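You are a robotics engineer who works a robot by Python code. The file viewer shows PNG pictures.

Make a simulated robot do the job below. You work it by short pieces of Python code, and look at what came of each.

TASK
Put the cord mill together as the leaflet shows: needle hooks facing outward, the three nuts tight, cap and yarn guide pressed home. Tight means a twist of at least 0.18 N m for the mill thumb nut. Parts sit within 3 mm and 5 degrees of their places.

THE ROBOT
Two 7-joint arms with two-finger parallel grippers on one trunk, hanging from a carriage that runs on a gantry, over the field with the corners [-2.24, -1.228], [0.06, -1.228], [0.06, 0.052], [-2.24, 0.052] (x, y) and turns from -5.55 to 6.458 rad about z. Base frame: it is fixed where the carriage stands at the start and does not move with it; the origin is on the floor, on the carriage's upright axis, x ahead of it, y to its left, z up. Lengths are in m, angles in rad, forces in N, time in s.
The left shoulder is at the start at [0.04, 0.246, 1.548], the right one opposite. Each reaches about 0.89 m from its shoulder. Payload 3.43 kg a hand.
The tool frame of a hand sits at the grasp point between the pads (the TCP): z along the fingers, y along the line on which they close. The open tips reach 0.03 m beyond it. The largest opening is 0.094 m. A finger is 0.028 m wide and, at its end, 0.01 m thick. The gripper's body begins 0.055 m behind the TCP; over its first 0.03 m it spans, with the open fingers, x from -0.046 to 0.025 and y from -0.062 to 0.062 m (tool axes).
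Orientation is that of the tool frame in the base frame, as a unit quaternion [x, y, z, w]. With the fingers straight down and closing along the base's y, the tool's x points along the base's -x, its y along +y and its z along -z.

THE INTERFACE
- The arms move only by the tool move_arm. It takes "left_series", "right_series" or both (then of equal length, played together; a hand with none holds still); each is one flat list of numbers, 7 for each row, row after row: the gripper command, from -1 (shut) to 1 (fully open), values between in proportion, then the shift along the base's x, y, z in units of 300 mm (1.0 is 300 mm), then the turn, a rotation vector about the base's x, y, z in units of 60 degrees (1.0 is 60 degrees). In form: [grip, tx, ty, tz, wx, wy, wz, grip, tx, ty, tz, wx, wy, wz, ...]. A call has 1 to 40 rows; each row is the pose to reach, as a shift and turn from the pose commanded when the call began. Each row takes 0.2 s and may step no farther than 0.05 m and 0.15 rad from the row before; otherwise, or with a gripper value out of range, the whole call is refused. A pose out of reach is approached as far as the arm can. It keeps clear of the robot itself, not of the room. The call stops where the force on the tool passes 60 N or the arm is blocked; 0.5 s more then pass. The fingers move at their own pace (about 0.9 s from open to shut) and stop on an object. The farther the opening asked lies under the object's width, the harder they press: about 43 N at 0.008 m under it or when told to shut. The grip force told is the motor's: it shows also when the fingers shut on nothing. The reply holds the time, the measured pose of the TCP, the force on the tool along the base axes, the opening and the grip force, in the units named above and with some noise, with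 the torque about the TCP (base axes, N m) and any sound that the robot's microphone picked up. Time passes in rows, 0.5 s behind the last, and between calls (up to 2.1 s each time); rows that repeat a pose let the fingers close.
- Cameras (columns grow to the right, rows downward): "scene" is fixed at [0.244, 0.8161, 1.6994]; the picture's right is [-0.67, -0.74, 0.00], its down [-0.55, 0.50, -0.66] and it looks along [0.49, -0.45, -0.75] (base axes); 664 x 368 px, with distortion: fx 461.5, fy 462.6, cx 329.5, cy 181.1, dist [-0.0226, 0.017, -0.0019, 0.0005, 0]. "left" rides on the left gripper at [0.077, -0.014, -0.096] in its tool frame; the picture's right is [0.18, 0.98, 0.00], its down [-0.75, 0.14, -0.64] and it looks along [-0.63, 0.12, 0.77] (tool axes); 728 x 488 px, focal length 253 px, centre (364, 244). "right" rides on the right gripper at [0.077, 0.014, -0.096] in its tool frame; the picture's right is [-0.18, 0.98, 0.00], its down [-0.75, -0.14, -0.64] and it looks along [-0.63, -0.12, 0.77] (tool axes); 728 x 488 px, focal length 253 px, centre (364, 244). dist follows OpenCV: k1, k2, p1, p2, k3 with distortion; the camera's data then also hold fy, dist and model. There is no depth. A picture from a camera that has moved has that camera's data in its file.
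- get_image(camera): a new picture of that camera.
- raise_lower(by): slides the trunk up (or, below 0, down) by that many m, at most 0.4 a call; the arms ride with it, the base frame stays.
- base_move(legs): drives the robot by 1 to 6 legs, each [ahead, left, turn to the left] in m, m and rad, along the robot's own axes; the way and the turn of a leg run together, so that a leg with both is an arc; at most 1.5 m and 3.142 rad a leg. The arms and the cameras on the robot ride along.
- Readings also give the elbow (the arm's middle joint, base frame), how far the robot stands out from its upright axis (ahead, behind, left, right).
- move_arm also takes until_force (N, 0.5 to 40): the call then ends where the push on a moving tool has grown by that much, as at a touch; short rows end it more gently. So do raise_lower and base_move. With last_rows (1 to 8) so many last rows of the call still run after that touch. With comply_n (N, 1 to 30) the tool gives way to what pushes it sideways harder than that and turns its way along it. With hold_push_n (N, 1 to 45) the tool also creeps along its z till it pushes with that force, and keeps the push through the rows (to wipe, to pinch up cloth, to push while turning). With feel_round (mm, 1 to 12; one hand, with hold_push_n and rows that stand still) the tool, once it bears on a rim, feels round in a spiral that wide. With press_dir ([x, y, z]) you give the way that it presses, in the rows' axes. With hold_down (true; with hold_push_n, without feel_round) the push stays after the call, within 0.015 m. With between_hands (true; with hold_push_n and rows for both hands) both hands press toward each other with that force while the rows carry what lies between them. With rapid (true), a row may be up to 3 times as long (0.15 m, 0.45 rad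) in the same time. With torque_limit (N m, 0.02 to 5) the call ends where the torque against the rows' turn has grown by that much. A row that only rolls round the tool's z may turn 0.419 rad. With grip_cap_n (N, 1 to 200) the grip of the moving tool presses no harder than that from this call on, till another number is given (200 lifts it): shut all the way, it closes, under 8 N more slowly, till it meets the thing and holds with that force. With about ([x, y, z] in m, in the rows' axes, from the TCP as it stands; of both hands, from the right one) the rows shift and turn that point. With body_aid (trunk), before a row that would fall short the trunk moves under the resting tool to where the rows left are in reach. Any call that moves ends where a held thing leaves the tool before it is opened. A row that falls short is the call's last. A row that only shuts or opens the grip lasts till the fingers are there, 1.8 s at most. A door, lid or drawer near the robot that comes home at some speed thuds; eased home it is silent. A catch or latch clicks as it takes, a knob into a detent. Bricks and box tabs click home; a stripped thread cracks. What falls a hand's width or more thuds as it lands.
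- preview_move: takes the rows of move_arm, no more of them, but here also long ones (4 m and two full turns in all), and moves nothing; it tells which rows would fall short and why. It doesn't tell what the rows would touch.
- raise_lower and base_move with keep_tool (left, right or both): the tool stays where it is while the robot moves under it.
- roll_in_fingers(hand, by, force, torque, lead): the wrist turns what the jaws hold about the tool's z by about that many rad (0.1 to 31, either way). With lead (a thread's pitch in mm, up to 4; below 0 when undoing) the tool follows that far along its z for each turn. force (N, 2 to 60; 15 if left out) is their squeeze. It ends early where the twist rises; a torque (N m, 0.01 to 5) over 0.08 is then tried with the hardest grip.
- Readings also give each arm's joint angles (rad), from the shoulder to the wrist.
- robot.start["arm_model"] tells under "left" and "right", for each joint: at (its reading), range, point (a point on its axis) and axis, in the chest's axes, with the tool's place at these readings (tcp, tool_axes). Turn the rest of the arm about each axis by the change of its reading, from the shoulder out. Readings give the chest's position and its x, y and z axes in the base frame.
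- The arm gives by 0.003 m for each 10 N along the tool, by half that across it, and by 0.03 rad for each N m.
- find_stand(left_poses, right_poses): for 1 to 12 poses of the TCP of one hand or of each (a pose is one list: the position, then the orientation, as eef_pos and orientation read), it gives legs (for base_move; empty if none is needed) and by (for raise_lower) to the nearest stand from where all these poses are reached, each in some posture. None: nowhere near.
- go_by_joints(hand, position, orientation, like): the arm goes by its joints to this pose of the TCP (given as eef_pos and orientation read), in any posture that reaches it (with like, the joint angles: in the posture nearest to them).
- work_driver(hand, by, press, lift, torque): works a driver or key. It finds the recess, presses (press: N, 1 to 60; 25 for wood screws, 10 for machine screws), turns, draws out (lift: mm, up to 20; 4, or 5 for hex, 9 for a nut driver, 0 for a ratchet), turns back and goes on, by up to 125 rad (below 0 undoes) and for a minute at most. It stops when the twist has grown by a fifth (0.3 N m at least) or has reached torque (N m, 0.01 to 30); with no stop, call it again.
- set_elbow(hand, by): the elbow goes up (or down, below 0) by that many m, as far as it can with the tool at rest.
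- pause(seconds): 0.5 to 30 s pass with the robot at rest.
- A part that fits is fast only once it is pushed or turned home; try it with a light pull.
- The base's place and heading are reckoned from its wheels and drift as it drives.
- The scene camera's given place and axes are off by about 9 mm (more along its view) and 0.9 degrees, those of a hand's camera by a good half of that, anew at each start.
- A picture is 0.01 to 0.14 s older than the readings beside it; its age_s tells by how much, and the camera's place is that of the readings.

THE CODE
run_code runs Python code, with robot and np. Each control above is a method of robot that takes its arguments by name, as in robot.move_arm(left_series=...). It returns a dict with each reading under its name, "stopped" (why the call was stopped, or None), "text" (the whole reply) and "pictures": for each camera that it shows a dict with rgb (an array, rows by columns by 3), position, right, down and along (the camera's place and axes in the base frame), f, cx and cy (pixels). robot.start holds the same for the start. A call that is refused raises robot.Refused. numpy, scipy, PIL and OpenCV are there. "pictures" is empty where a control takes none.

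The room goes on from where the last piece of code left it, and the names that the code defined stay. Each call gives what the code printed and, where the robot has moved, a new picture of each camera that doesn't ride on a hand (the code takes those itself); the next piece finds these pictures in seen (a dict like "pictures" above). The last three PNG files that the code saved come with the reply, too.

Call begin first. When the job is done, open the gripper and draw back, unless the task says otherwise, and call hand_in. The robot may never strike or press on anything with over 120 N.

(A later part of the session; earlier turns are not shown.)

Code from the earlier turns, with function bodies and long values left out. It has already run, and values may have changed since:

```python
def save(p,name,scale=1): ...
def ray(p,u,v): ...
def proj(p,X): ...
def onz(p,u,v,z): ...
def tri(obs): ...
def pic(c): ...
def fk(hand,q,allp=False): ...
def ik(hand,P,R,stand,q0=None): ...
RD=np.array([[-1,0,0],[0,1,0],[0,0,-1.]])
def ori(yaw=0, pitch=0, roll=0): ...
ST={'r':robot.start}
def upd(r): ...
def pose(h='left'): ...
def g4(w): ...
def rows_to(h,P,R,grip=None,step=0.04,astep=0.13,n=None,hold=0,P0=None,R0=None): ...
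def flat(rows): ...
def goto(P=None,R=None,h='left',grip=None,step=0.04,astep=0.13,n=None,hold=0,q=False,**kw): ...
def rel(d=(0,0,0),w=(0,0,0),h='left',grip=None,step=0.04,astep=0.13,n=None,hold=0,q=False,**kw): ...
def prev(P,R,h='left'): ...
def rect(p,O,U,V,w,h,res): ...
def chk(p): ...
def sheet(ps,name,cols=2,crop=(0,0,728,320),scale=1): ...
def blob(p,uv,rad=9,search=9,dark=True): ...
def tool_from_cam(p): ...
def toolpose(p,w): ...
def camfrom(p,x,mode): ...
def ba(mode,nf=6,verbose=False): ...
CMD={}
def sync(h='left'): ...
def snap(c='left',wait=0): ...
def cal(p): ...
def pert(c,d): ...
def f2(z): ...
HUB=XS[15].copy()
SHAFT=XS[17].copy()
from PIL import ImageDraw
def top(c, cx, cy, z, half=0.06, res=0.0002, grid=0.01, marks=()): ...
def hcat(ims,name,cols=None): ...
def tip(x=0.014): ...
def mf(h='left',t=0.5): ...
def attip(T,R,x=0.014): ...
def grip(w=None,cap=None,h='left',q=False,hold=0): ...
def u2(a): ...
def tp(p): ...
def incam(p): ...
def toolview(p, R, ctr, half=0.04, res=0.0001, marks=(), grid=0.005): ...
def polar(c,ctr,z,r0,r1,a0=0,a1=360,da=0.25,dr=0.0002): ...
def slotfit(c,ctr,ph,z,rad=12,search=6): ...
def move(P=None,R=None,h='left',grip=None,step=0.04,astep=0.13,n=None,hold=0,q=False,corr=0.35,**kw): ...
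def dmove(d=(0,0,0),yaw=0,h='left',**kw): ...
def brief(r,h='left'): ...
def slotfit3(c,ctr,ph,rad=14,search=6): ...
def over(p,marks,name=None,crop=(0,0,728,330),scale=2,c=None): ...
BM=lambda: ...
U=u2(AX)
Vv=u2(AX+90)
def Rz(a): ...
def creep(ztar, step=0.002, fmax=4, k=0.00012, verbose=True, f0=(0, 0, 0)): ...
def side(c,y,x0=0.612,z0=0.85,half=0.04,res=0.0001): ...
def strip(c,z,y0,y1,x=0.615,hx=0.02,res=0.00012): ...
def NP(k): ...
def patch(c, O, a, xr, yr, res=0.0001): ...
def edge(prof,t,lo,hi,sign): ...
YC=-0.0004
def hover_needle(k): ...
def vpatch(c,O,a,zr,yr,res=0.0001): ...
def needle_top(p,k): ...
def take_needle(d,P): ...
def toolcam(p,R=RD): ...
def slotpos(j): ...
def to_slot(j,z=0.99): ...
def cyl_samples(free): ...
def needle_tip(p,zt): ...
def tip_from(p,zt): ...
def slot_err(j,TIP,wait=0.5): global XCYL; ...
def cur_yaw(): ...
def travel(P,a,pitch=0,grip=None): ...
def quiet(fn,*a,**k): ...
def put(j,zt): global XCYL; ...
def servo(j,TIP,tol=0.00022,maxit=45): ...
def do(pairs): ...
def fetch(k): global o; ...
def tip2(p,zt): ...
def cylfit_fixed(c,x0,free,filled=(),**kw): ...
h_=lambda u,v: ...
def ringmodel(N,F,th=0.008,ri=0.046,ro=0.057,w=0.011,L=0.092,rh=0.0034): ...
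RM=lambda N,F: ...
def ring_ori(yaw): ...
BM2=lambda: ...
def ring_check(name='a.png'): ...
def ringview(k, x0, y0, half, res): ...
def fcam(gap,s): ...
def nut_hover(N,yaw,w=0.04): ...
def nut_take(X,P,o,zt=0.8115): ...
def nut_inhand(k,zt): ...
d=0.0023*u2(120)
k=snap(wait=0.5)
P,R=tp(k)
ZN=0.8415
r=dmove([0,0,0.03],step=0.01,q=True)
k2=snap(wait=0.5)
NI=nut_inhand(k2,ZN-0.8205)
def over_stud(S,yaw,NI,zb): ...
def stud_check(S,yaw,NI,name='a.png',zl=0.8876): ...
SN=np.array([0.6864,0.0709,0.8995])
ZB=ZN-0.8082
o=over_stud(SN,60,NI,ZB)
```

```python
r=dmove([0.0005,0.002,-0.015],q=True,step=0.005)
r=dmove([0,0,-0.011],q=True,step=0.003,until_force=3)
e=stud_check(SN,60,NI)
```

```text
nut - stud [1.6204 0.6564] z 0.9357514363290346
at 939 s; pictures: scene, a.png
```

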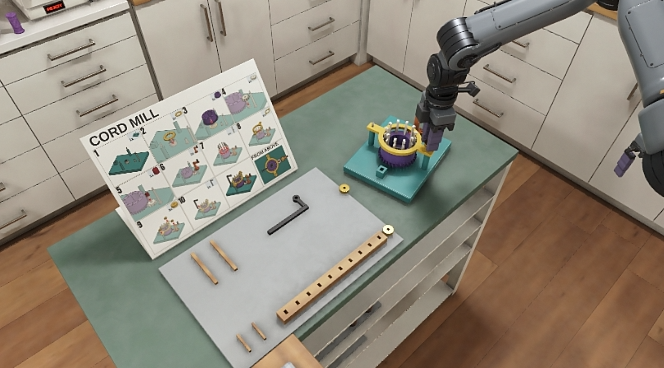

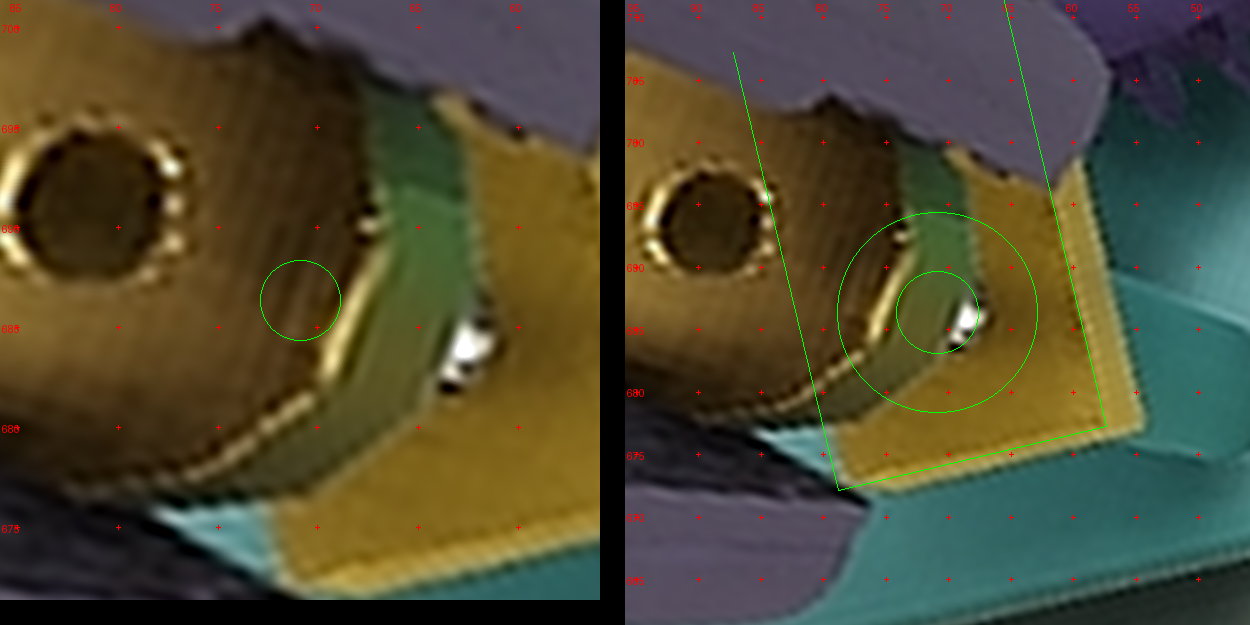

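```python
r=dmove([-0.001,-0.0007,-0.001],q=True)
e=stud_check(SN,60,NI,'a.png')
ok,F=creep(0.92,step=0.001,fmax=2.5)
e=stud_check(SN,60,NI,'b.png')
```

```text
nut - stud [ 0.3782 -0.0975] z 0.9340819844894668
  z 0.9325 [ 0.1  0.  -0.7] [-0.01, 0.06, -0.01] 
  z 0.9313 [-0.5 -0.4 -0.7] [0.03, 0.02, 0.01] 
  z 0.9313 [-0.2 -0.2 -0.4] [0.0, -0.01, 0.0] 
  z 0.9287 [ 0.1  0.3 -0.2] [-0.02, 0.03, 0.01] 
  z 0.9285 [-0.1 -0.  -0.9] [0.04, 0.0, -0.04] 
  z 0.9281 [ 0.4 -0.4 -0.1] [-0.02, 0.01, 0.0] 
  z 0.9273 [-0.4  0.3 -0.9] [-0.02, 0.0, -0.03] 
  z 0.9252 [ 0.   0.1 -0.1] [0.0, -0.03, -0.02] 
  z 0.9253 [-0.1 -0.  -0.5] [0.0, -0.01, 0.0] 
  z 0.9240 [ 0.3 -0.1 -0.7] [0.01, 0.01, -0.04] 
  z 0.9240 [ 0.3  0.5 -0.2] [0.02, -0.02, 0.01] 
  z 0.9240 [-1.   0.3  2.1] [0.0, -0.03, 0.02] 
  z 0.9240 [-1.6  0.   4.9] [0.01, 0.03, -0.03] 
nut - stud [0.2288 0.0102] z 0.923663200364033
at 950 s; pictures: scene, a.png, b.png
```

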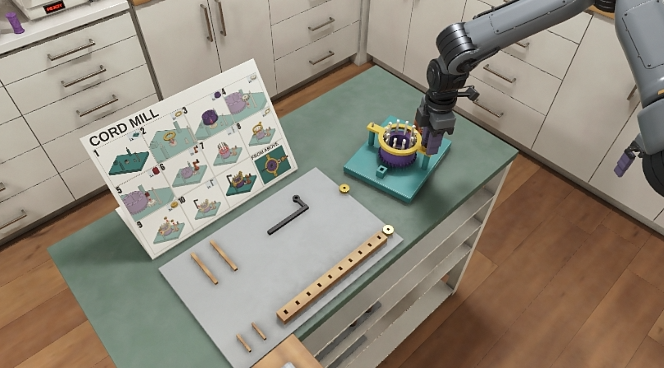

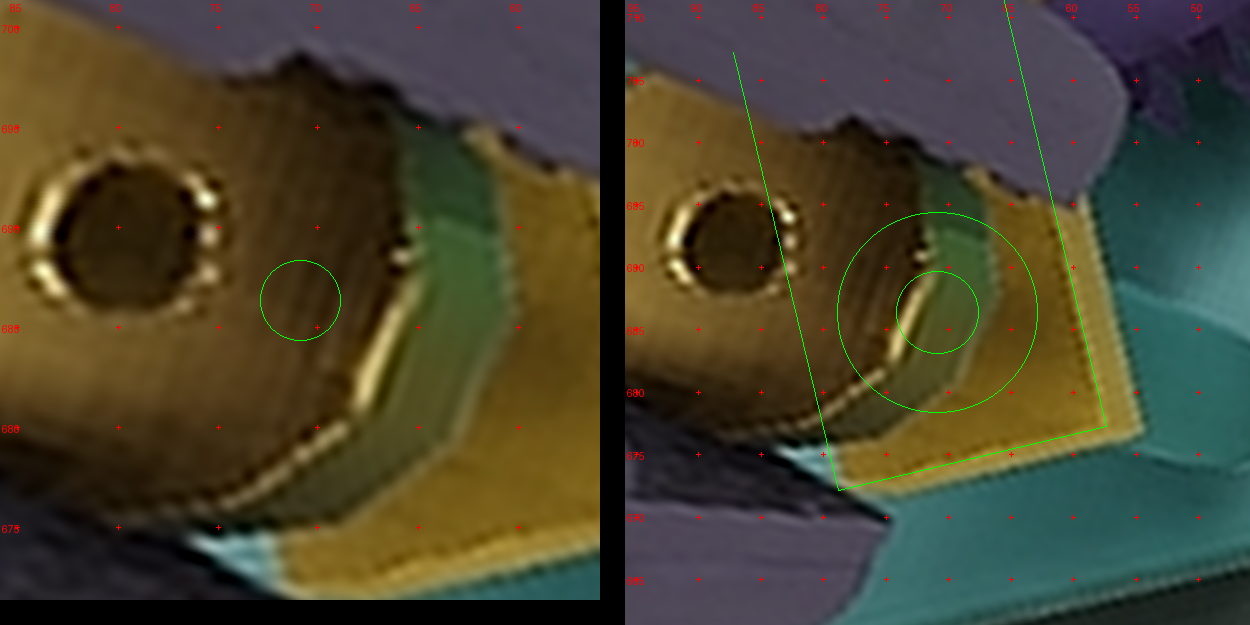

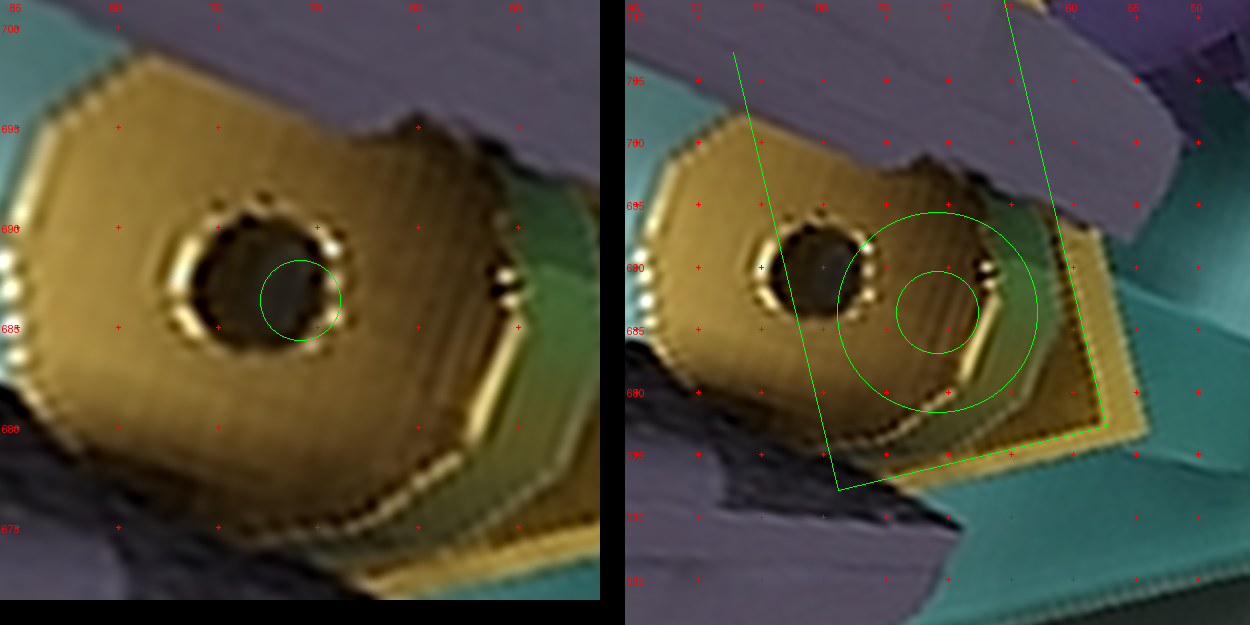

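```python
r=dmove([0,0,0.0008],q=True);print(mf())
r=upd(robot.roll_in_fingers(hand='left',by=6.3,force=15,torque=0.25,lead=1.0));sync();brief(r);print(r['text'][-400:]);print(r.keys())
k=snap(wait=0.5);over(k,[],'a.png',crop=(290,130,450,270),scale=6)
```

```text
[-1.2  -0.05  2.53]
left P [0.6861 0.0707 0.9227] ypr [59.1 -0.   0. ] F [-0.3, -0.1, 0.6] T [0.0, 0.01, 0.01] gap 0.0377 gf 0.1 
    fingers rolled: 6.301 | strokes: 3
right_joint angles: [-0.012, -0.072, -0.192, 1.895, -0.223, -1.904, 0.403]
right_elbow: [-0.0115, -0.2963, 0.8778]
trunk travel left (down, up): [-0.447, 0.334]
robot x, y, heading: [0.0587, -0.0831, -0.604]
stands out: [0.478, 0.094, 0.529, 0.307]
chest position: [0.0591, -0.0811, 1.2164]
chest axes: [[0.8225, -0.5687, 0.0], [0.5687, 0.8225, 0.0], [0.0, 0.0, 1.0]]
fingers rolled: 6.301
strokes: 3
dict_keys(['stopped', 'text', 'clock', 'left_eef_pos', 'left_orientation', 'left_force', 'left_mean force', 'left_wrist_torque', 'left_finger_gap', 'left_gripper_force', 'left_joint angles', 'left_elbow', 'right_eef_pos', 'right_orientation', 'right_force', 'right_mean force', 'right_wrist_torque', 'right_finger_gap', 'right_gripper_force', 'right_joint angles', 'right_elbow', 'trunk travel left (down, up)', 'robot x, y, heading', 'stands out', 'chest position', 'chest axes', 'fingers rolled', 'strokes', 'pictures'])
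at 978 s; pictures: scene, a.png
```

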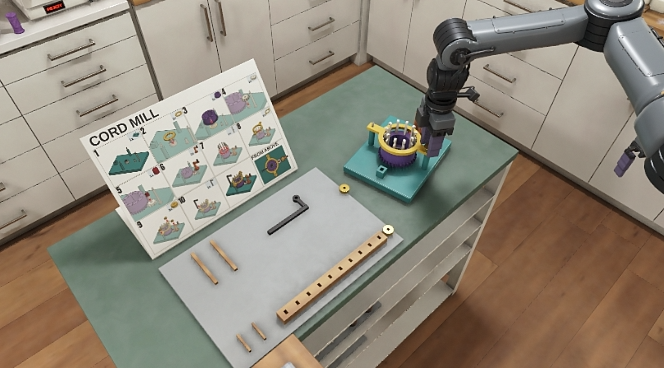

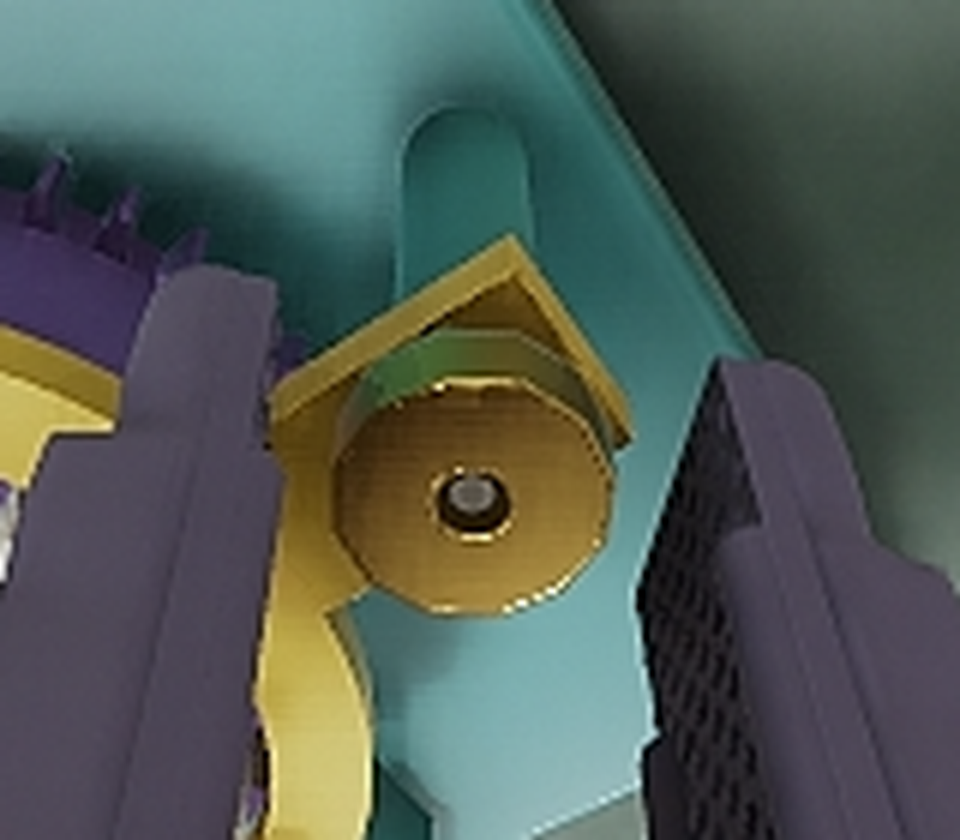

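```python
def roll(by,torque=0.25,force=15):
    r=upd(robot.roll_in_fingers(hand='left',by=by,force=force,torque=torque,lead=1.0));sync();brief(r);return r
r=roll(12.6)
k=snap(wait=0.5);over(k,BM2(),'a.png',crop=(200,60,540,300),scale=4)
```

```text
left P [0.6872 0.0713 0.9203] ypr [56.7 -0.4 -0.2] F [-0.1, -0.3, 0.5] T [-0.03, 0.01, -0.02] gap 0.0377 gf 0.1 
    fingers rolled: 12.601 | strokes: 5
at 1027 s; pictures: scene, a.png
```

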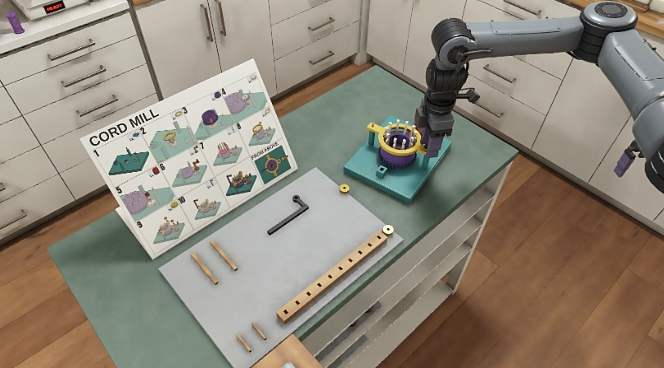

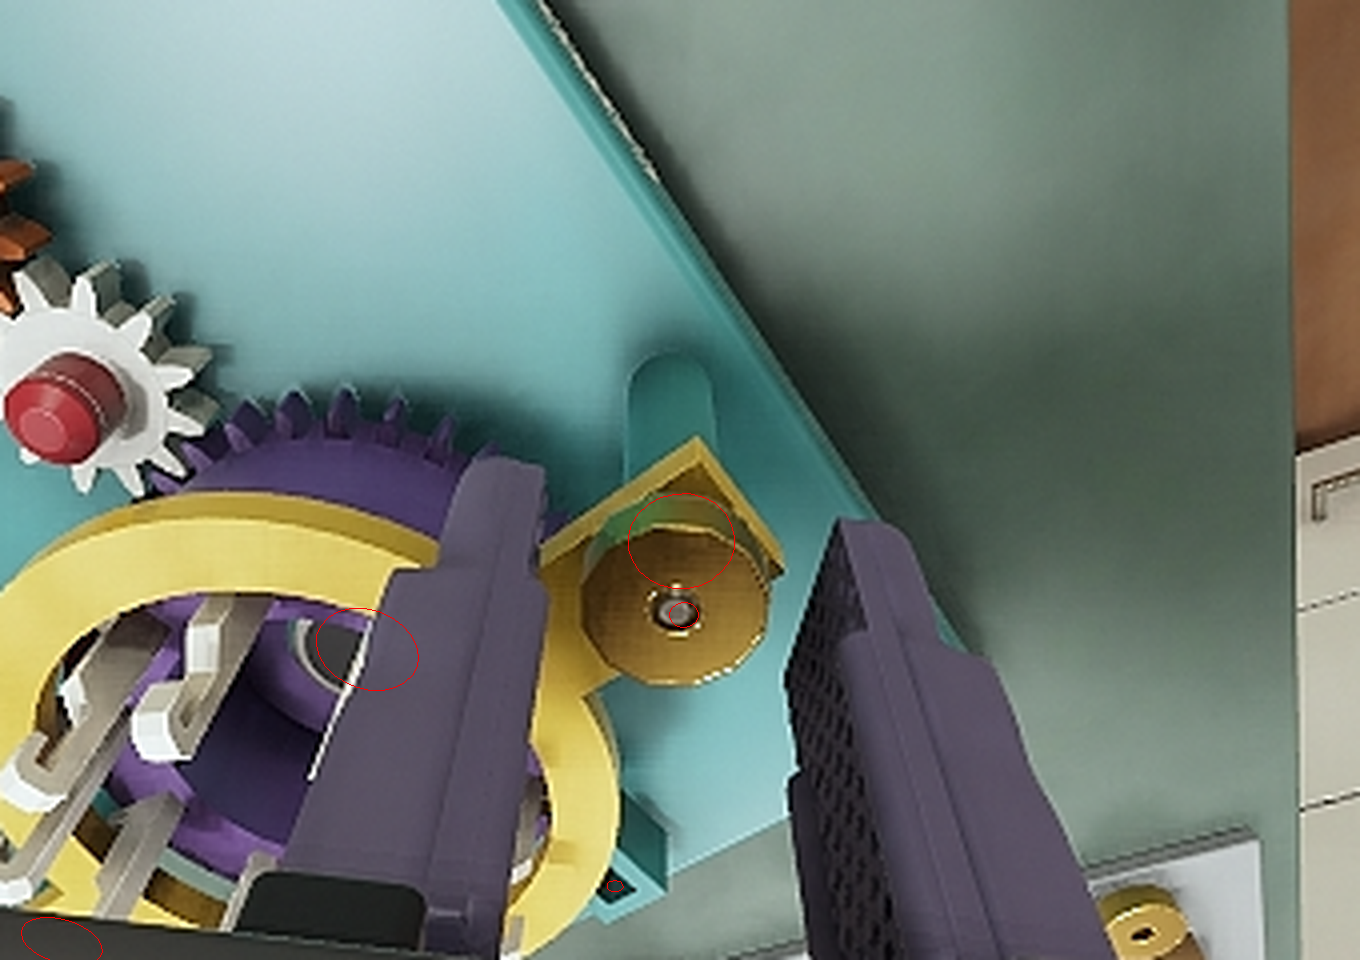

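```python
r=roll(6.3)
k=snap(wait=0.5);over(k,BM2(),'a.png',crop=(200,60,540,300),scale=4)
```

```text
left P [0.6862 0.071  0.9215] ypr [56.5 -0.2 -0.1] F [-0.6, 0.1, 0.0] T [-0.01, 0.03, 0.01] gap 0.0377 gf 0.0 
    fingers rolled: 6.301 | strokes: 3
at 1060 s; pictures: scene, a.png
```

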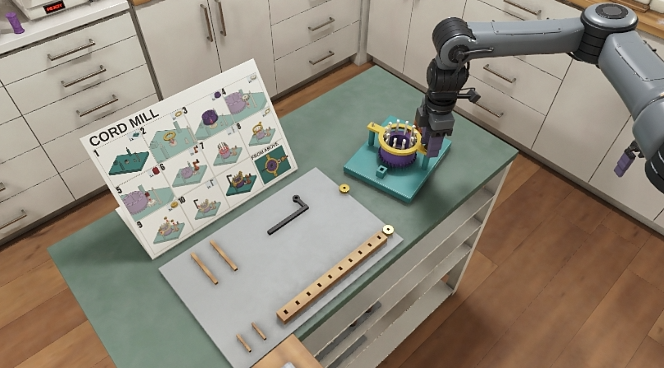

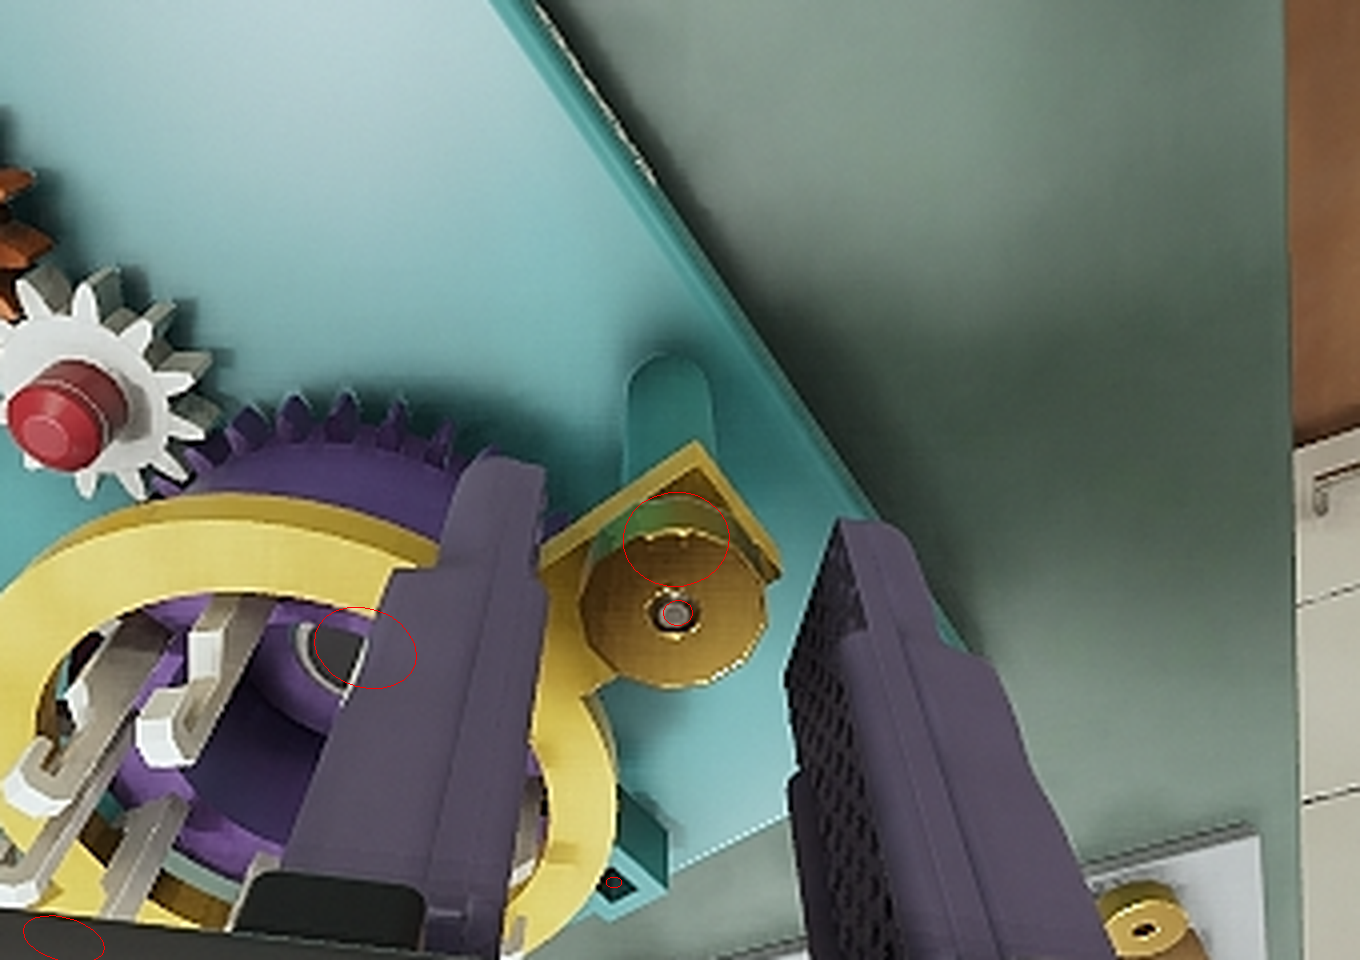

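```python
def mt(n=4):
    T=[];Fs=[]
    for i in range(n):
        r=upd(robot.pause(seconds=0.5));T.append(r['left_wrist_torque']);Fs.append(r['left_mean force'])
    return np.mean(T,0),np.mean(Fs,0)
print('free',mt())
r=grip(None,cap=35);print(mt())
ks=[snap()]
for i in range(6):
    r=dmove(yaw=-5,n=1,q=True);T_,F_=mt(3);print(i,T_.round(3),F_.round(1),ST['r']['left_finger_gap'],[l for l in r['text'].split('\n') if 'heard' in l])
    if T_[2]>0.2: break
ks.append(snap())
hcat([top(cal(k),0.72,0.07,0.8876,half=0.07,res=0.0002) for k in ks],'a.png')
```

```text
free (array([-0.01 , -0.   ,  0.005]), array([-0.155 ,  0.0075, -0.325 ]))
left P [0.6862 0.071  0.9216] ypr [56.5 -0.2 -0.1] F [0.1, -0.1, 0.3] T [0.03, -0.02, -0.01] gap 0.0245 gf 32.2 
(array([ 0.0275, -0.0025,  0.0075]), array([-0.0675, -0.125 ,  0.1275]))
0 [0.023 0.027 0.087] [-0.1 -0.1  0. ] 0.0245 []
1 [0.023 0.007 0.08 ] [-0.2  0.3  0.1] 0.0245 []
2 [-0.013 -0.01   0.1  ] [0.1 0.  0.1] 0.0245 []
3 [-0.003  0.007  0.083] [-0.1 -0.3  0.2] 0.0245 []
4 [-0.007 -0.007  0.117] [-0.1  0.2  0.2] 0.0245 []
5 [-0.023  0.     0.123] [-0.7 -0.2  2.6] 0.0245 []
at 1078 s; pictures: scene, a.png
```

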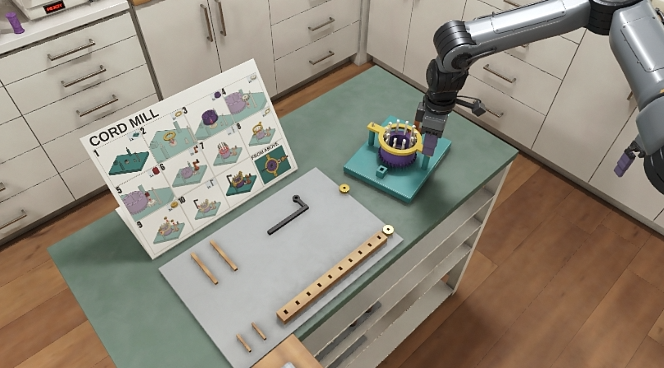

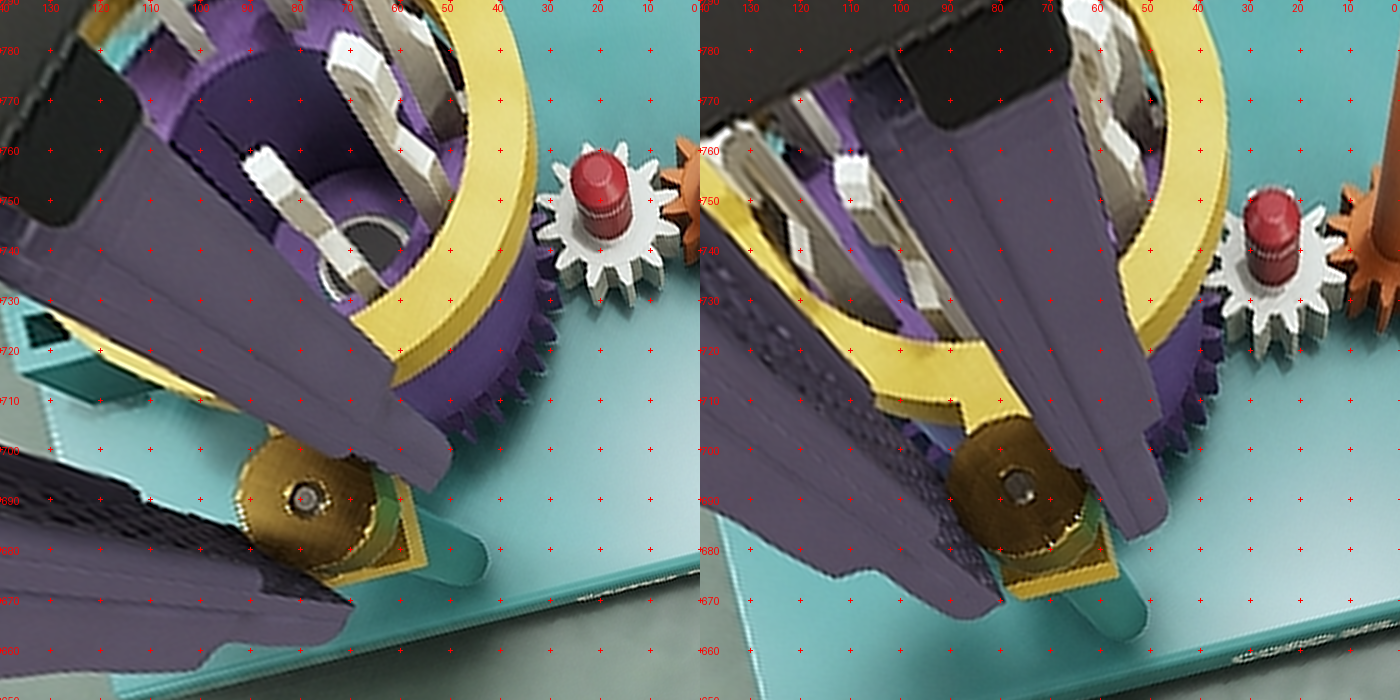

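```python
def tighten(target=0.24,ymin=-30,yback=150,stepdeg=8,maxsteps=40):
    for i in range(maxsteps):
        if cur_yaw()-stepdeg<ymin:
            grip(0.033,cap=200,q=True);dmove(yaw=(yback-cur_yaw())//30*30,astep=0.14,q=True);grip(None,cap=35,q=True);print('regrip',ST['r']['left_finger_gap'])
        r=dmove([0,0,0],yaw=-stepdeg,n=2,q=True);T_,F_=mt(3)
        print('  yaw %.0f'%cur_yaw(),T_.round(3),F_.round(1),ST['r']['left_finger_gap'],[l for l in r['text'].split('\n') if 'heard' in l] or '')
        if T_[2]>target-0.015 or 'heard' in r['text']: return True
        if np.linalg.norm(F_)>2: dmove(F_*np.array([0.00012,0.00012,0.0002]),q=True)
        if T_[2]>0.17: stepdeg=4
    return False
print(tighten(maxsteps=14))
ks.append(snap())
hcat([top(cal(k),0.72,0.07,0.8876,half=0.07,res=0.0002) for k in ks[1:]],'a.png')
```

```text
yaw 18 [-0.01   0.027  0.127] [-1.6  2.1  0.1] 0.0245 
  yaw 10 [-0.017 -0.027  0.093] [0.4 0.  0.1] 0.025 
  yaw 2 [ 0.067 -0.007  0.11 ] [ 0.1 -0.1  0.3] 0.0248 
  yaw -6 [ 0.05  -0.057 -0.013] [ 1.7  1.9 -0.1] 0.0244 
  yaw -14 [-0.02  0.   -0.07] [0.2 2.8 0.2] 0.0233 
  yaw -22 [-0.033  0.007  0.107] [-0.   0.4  0.4] 0.0235 
  yaw -30 [ 0.037 -0.083  0.107] [0.1 0.2 0.3] 0.0235 
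regrip 0.0245
  yaw 112 [-0.003 -0.047 -0.083] [ 1.5 -0.3  0. ] 0.0234 
  yaw 104 [ 0.01  -0.007  0.127] [ 1.9  2.  -0.1] 0.0234 
  yaw 96 [-0.003 -0.023  0.14 ] [-2.   1.7  0.4] 0.0235 
  yaw 88 [ 0.003 -0.15   0.16 ] [ 1.6  1.7 -0. ] 0.0235 
  yaw 80 [-0.02  -0.007  0.15 ] [ 2.  -1.7  0.1] 0.0242 
  yaw 72 [-0.    -0.013  0.153] [ 0.2  0.4 -0.1] 0.0245 
  yaw 64 [-0.03  -0.107  0.11 ] [-0.  -0.1 -0. ] 0.0248 
False
at 1118 s; pictures: scene, a.png
```

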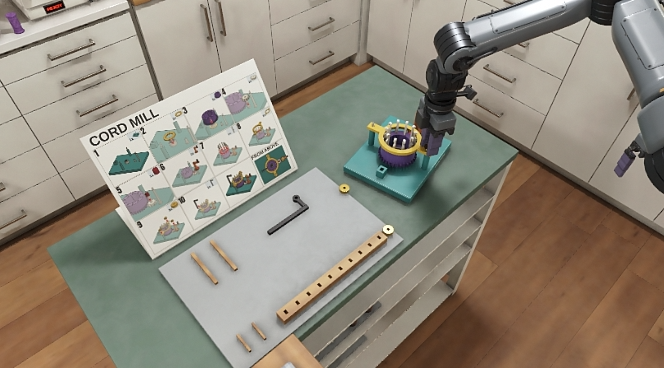

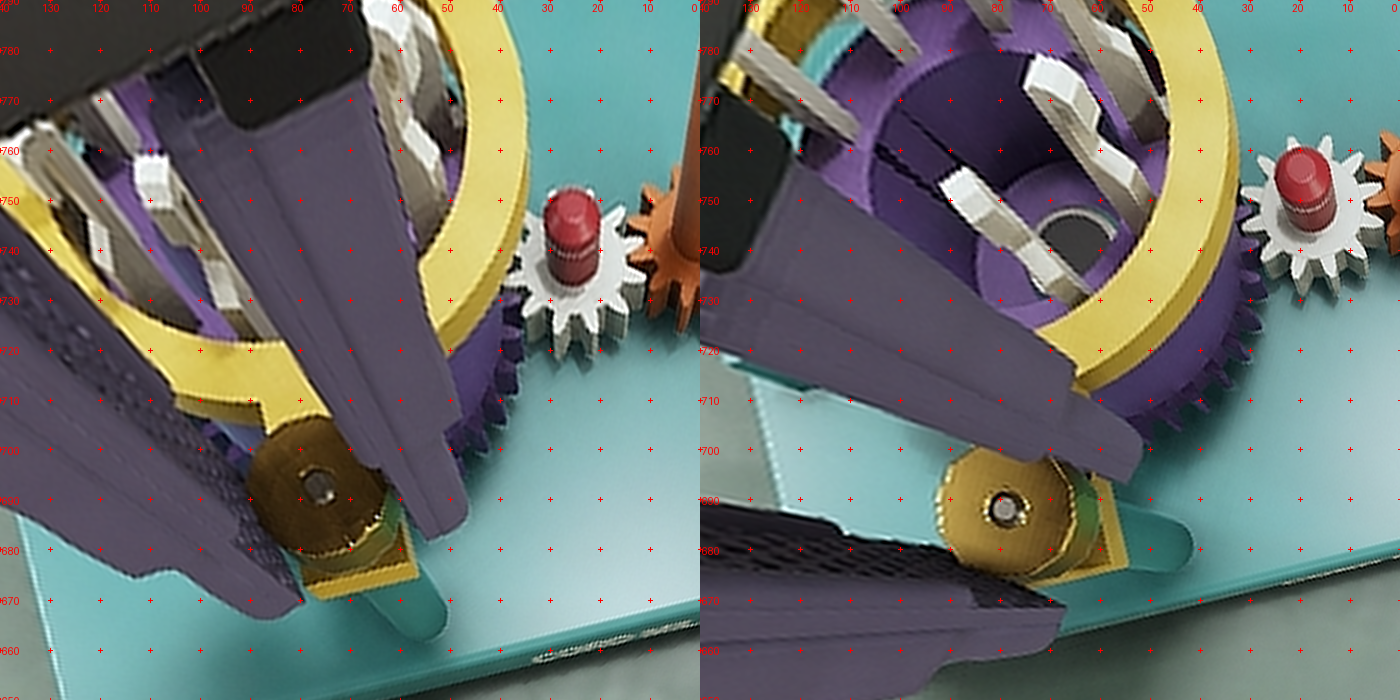

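```python
def nut_angle(S,ztop,name=None):
    k=snap(wait=0.5);c=cal(k);P,R=tp(k)
    best=None
    a=np.radians(np.arange(0,360,2.));ts=np.arange(0.0095,0.0155,0.0001)
    im=top(c,S[0],S[1],ztop,half=0.02,res=0.00006,grid=0.005,marks=[(P[0],P[1],0.0005)])
    if name: im.save(name)
    return k,im
r=grip(0.04,cap=200,q=True)
k,im1=nut_angle(SN,0.8995)
r=dmove(yaw=60,astep=0.14,q=True);print(cur_yaw())
k,im2=nut_angle(SN,0.8995);hcat([im1,im2],'a.png')
over(k,[],'b.png',crop=(320,150,420,250),scale=10)
```

```text
124.46153373547642
at 1122 s; pictures: scene, a.png, b.png
```

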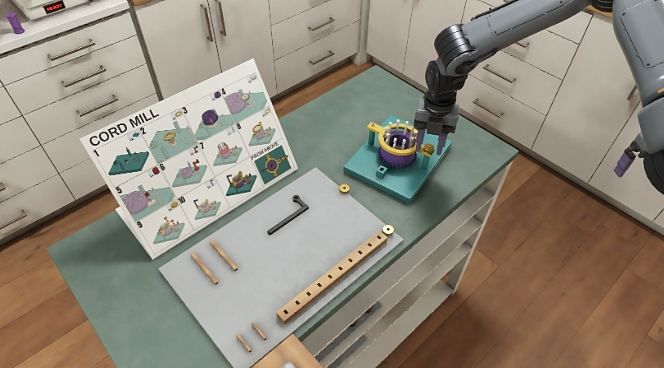

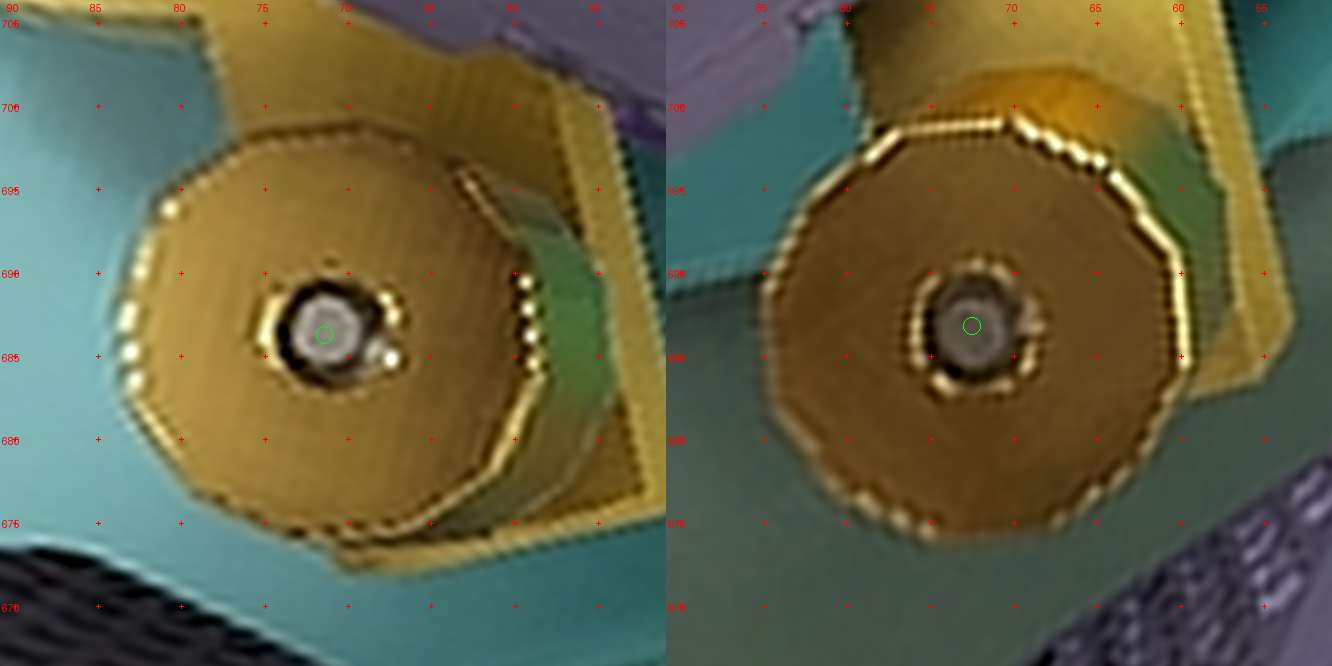

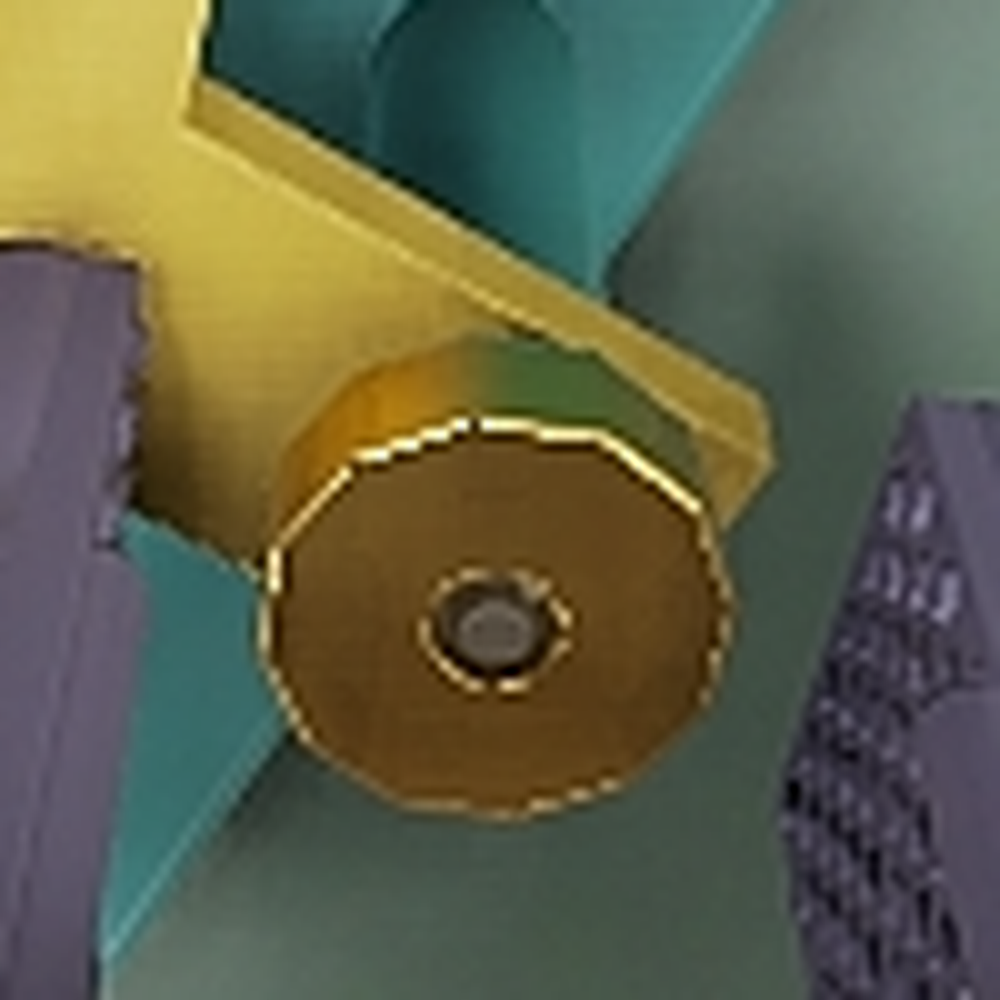

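```python
import inspect
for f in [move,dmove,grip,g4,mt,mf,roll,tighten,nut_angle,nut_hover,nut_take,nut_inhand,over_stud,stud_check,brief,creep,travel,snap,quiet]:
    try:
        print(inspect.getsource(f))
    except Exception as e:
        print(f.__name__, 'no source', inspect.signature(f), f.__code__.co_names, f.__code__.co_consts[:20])
print(pose())
p=snap()
save(p['rgb'],'cur.png') if 'save' in globals() else None
```

```text
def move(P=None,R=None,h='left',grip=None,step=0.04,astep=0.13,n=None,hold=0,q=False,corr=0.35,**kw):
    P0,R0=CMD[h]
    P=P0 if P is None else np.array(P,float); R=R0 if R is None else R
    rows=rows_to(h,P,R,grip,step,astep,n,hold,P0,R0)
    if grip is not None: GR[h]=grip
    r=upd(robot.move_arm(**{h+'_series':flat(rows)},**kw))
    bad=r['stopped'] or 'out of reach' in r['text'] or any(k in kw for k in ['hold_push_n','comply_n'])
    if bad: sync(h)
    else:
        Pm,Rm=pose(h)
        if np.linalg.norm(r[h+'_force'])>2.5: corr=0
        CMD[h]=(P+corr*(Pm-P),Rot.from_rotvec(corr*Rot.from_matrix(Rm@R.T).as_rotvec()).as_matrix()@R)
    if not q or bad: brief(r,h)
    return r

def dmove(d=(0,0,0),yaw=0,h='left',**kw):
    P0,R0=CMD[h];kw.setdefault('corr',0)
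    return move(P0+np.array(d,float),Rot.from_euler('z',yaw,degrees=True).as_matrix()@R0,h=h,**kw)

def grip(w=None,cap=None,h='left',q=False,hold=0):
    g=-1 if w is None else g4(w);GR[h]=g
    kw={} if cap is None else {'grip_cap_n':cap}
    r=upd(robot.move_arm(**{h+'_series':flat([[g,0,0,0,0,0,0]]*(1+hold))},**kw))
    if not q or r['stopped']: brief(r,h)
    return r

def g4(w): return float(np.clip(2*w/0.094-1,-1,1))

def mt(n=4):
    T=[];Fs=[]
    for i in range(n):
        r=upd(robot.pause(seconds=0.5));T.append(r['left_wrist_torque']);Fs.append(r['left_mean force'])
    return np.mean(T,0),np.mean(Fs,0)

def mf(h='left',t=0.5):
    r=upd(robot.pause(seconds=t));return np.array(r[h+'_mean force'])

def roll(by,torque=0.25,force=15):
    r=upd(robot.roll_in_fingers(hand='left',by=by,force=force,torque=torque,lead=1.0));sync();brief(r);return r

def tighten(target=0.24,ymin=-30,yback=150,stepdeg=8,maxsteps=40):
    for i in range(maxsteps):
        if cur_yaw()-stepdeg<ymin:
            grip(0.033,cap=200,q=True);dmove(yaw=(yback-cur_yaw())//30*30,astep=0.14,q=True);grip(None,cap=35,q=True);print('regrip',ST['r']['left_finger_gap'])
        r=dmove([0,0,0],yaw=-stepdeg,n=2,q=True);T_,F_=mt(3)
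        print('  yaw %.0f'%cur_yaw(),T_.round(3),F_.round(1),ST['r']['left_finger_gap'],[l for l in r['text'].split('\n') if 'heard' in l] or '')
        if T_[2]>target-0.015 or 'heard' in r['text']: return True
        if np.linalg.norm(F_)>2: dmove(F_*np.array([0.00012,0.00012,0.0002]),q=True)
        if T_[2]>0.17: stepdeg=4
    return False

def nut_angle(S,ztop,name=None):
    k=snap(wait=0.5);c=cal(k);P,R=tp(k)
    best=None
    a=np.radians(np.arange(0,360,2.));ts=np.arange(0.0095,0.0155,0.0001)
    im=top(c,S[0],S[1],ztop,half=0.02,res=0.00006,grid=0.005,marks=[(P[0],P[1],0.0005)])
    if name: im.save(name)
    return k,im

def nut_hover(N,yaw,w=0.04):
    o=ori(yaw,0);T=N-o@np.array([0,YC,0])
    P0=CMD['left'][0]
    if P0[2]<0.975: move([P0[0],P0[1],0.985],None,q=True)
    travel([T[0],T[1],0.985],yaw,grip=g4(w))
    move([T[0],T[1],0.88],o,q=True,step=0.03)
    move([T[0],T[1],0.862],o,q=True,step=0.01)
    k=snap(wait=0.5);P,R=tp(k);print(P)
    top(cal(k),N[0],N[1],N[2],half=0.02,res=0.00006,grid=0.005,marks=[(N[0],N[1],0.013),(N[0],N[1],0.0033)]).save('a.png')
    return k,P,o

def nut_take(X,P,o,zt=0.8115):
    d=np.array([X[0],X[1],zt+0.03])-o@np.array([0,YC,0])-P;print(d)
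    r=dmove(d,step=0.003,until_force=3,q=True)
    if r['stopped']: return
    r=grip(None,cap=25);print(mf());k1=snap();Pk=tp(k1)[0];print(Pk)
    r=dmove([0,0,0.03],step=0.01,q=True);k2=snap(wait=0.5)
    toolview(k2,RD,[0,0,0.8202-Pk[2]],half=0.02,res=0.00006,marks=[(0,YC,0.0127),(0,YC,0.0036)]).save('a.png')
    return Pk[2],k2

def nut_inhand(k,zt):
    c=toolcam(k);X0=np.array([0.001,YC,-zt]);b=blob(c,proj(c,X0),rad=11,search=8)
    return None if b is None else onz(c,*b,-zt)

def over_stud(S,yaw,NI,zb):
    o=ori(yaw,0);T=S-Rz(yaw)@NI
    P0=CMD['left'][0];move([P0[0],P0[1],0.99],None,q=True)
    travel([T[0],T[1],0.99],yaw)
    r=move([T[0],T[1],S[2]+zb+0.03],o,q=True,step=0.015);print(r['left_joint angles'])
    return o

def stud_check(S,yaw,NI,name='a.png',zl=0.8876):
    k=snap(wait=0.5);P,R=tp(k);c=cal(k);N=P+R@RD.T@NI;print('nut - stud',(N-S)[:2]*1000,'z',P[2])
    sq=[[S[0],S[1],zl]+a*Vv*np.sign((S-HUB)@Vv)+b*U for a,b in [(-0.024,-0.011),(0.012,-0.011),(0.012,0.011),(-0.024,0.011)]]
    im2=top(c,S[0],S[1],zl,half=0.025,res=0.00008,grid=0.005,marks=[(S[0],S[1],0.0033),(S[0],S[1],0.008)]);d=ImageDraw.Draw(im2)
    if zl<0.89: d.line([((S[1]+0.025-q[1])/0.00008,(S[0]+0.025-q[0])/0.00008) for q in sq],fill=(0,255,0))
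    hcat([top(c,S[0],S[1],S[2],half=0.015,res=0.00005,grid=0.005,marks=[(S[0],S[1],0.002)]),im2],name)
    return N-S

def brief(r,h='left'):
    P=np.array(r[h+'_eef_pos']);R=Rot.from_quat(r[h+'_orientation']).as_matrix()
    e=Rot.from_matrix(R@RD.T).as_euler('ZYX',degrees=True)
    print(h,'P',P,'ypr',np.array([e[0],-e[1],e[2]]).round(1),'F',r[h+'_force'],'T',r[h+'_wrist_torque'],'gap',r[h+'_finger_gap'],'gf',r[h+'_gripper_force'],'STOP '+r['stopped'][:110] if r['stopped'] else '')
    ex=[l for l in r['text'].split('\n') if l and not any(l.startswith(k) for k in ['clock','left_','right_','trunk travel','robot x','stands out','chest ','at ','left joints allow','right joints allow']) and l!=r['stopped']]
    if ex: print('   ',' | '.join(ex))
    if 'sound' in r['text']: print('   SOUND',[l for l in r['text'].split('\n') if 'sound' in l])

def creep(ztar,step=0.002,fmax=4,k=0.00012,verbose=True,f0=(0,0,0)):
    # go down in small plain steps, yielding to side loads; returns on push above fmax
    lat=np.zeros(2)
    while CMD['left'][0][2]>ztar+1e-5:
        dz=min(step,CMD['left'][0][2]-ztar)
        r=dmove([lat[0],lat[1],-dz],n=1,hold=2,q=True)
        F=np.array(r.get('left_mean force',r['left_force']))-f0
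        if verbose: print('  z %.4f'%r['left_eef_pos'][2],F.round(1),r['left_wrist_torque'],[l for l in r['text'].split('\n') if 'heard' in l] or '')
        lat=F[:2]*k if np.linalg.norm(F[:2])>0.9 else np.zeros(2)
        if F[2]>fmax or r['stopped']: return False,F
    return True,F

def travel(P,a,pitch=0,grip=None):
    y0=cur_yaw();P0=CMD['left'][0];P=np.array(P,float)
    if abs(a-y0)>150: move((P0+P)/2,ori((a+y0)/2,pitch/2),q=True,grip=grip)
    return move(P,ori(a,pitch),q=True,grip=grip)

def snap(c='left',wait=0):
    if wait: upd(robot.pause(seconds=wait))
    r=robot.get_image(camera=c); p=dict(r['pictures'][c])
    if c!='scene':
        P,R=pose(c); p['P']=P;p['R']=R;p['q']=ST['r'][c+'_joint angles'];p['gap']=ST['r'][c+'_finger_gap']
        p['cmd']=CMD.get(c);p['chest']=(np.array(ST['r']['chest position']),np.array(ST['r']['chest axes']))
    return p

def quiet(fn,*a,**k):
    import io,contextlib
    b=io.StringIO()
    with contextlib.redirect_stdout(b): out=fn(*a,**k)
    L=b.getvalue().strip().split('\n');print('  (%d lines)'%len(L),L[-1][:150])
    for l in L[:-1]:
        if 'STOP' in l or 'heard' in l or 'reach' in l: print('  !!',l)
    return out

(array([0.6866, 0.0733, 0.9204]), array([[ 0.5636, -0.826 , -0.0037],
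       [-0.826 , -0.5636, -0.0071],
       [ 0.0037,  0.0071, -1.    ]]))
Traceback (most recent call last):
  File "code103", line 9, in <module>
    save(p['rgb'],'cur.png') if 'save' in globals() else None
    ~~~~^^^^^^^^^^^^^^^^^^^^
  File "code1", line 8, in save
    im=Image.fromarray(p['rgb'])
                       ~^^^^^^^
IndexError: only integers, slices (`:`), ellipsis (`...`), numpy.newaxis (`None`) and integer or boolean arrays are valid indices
at 1122 s; pictures: none, as the robot has not moved
```

```python
save(p,'cur.png')
print(ST['r']['text'])
print(CMD['left'][0], cur_yaw())
k,im=nut_angle(SN,0.8995,'a.png')
```

```text
clock: 1122.5
left_eef_pos: [0.6866, 0.0733, 0.9204]
left_orientation: [0.884, -0.467, 0.0, 0.004]
left_force: [0.9, -0.9, -0.1]
left_mean force: [-0.36, 0.07, -0.25]
left_wrist_torque: [0.04, -0.01, 0.02]
left_finger_gap: 0.0399
left_gripper_force: 0.0
left_joint angles: [2.007, -0.059, 2.196, 1.808, 0.908, 0.291, -0.503]
left_elbow: [0.493, -0.0756, 1.3443]
right_eef_pos: [0.3172, -0.4289, 0.7761]
right_orientation: [0.298, 0.955, 0.0, 0.0]
right_force: [0.1, 0.6, -0.1]
right_mean force: [-0.09, -0.14, -0.34]
right_wrist_torque: [-0.01, -0.02, -0.03]
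right_finger_gap: 0.0939
right_gripper_force: 0.0
right_joint angles: [-0.012, -0.072, -0.192, 1.894, -0.223, -1.904, 0.403]
right_elbow: [-0.008, -0.3021, 0.8817]
trunk travel left (down, up): [-0.45, 0.331]
robot x, y, heading: [0.0587, -0.0831, -0.604]
stands out: [0.53, 0.094, 0.538, 0.307]
chest position: [0.0604, -0.0821, 1.2176]
chest axes: [[0.8225, -0.5687, 0.0], [0.5687, 0.8225, 0.0], [0.0, 0.0, 1.0]]
[0.6867 0.0722 0.9216] 124.46153373547642
at 1123 s; pictures: scene, cur.png, a.png
```

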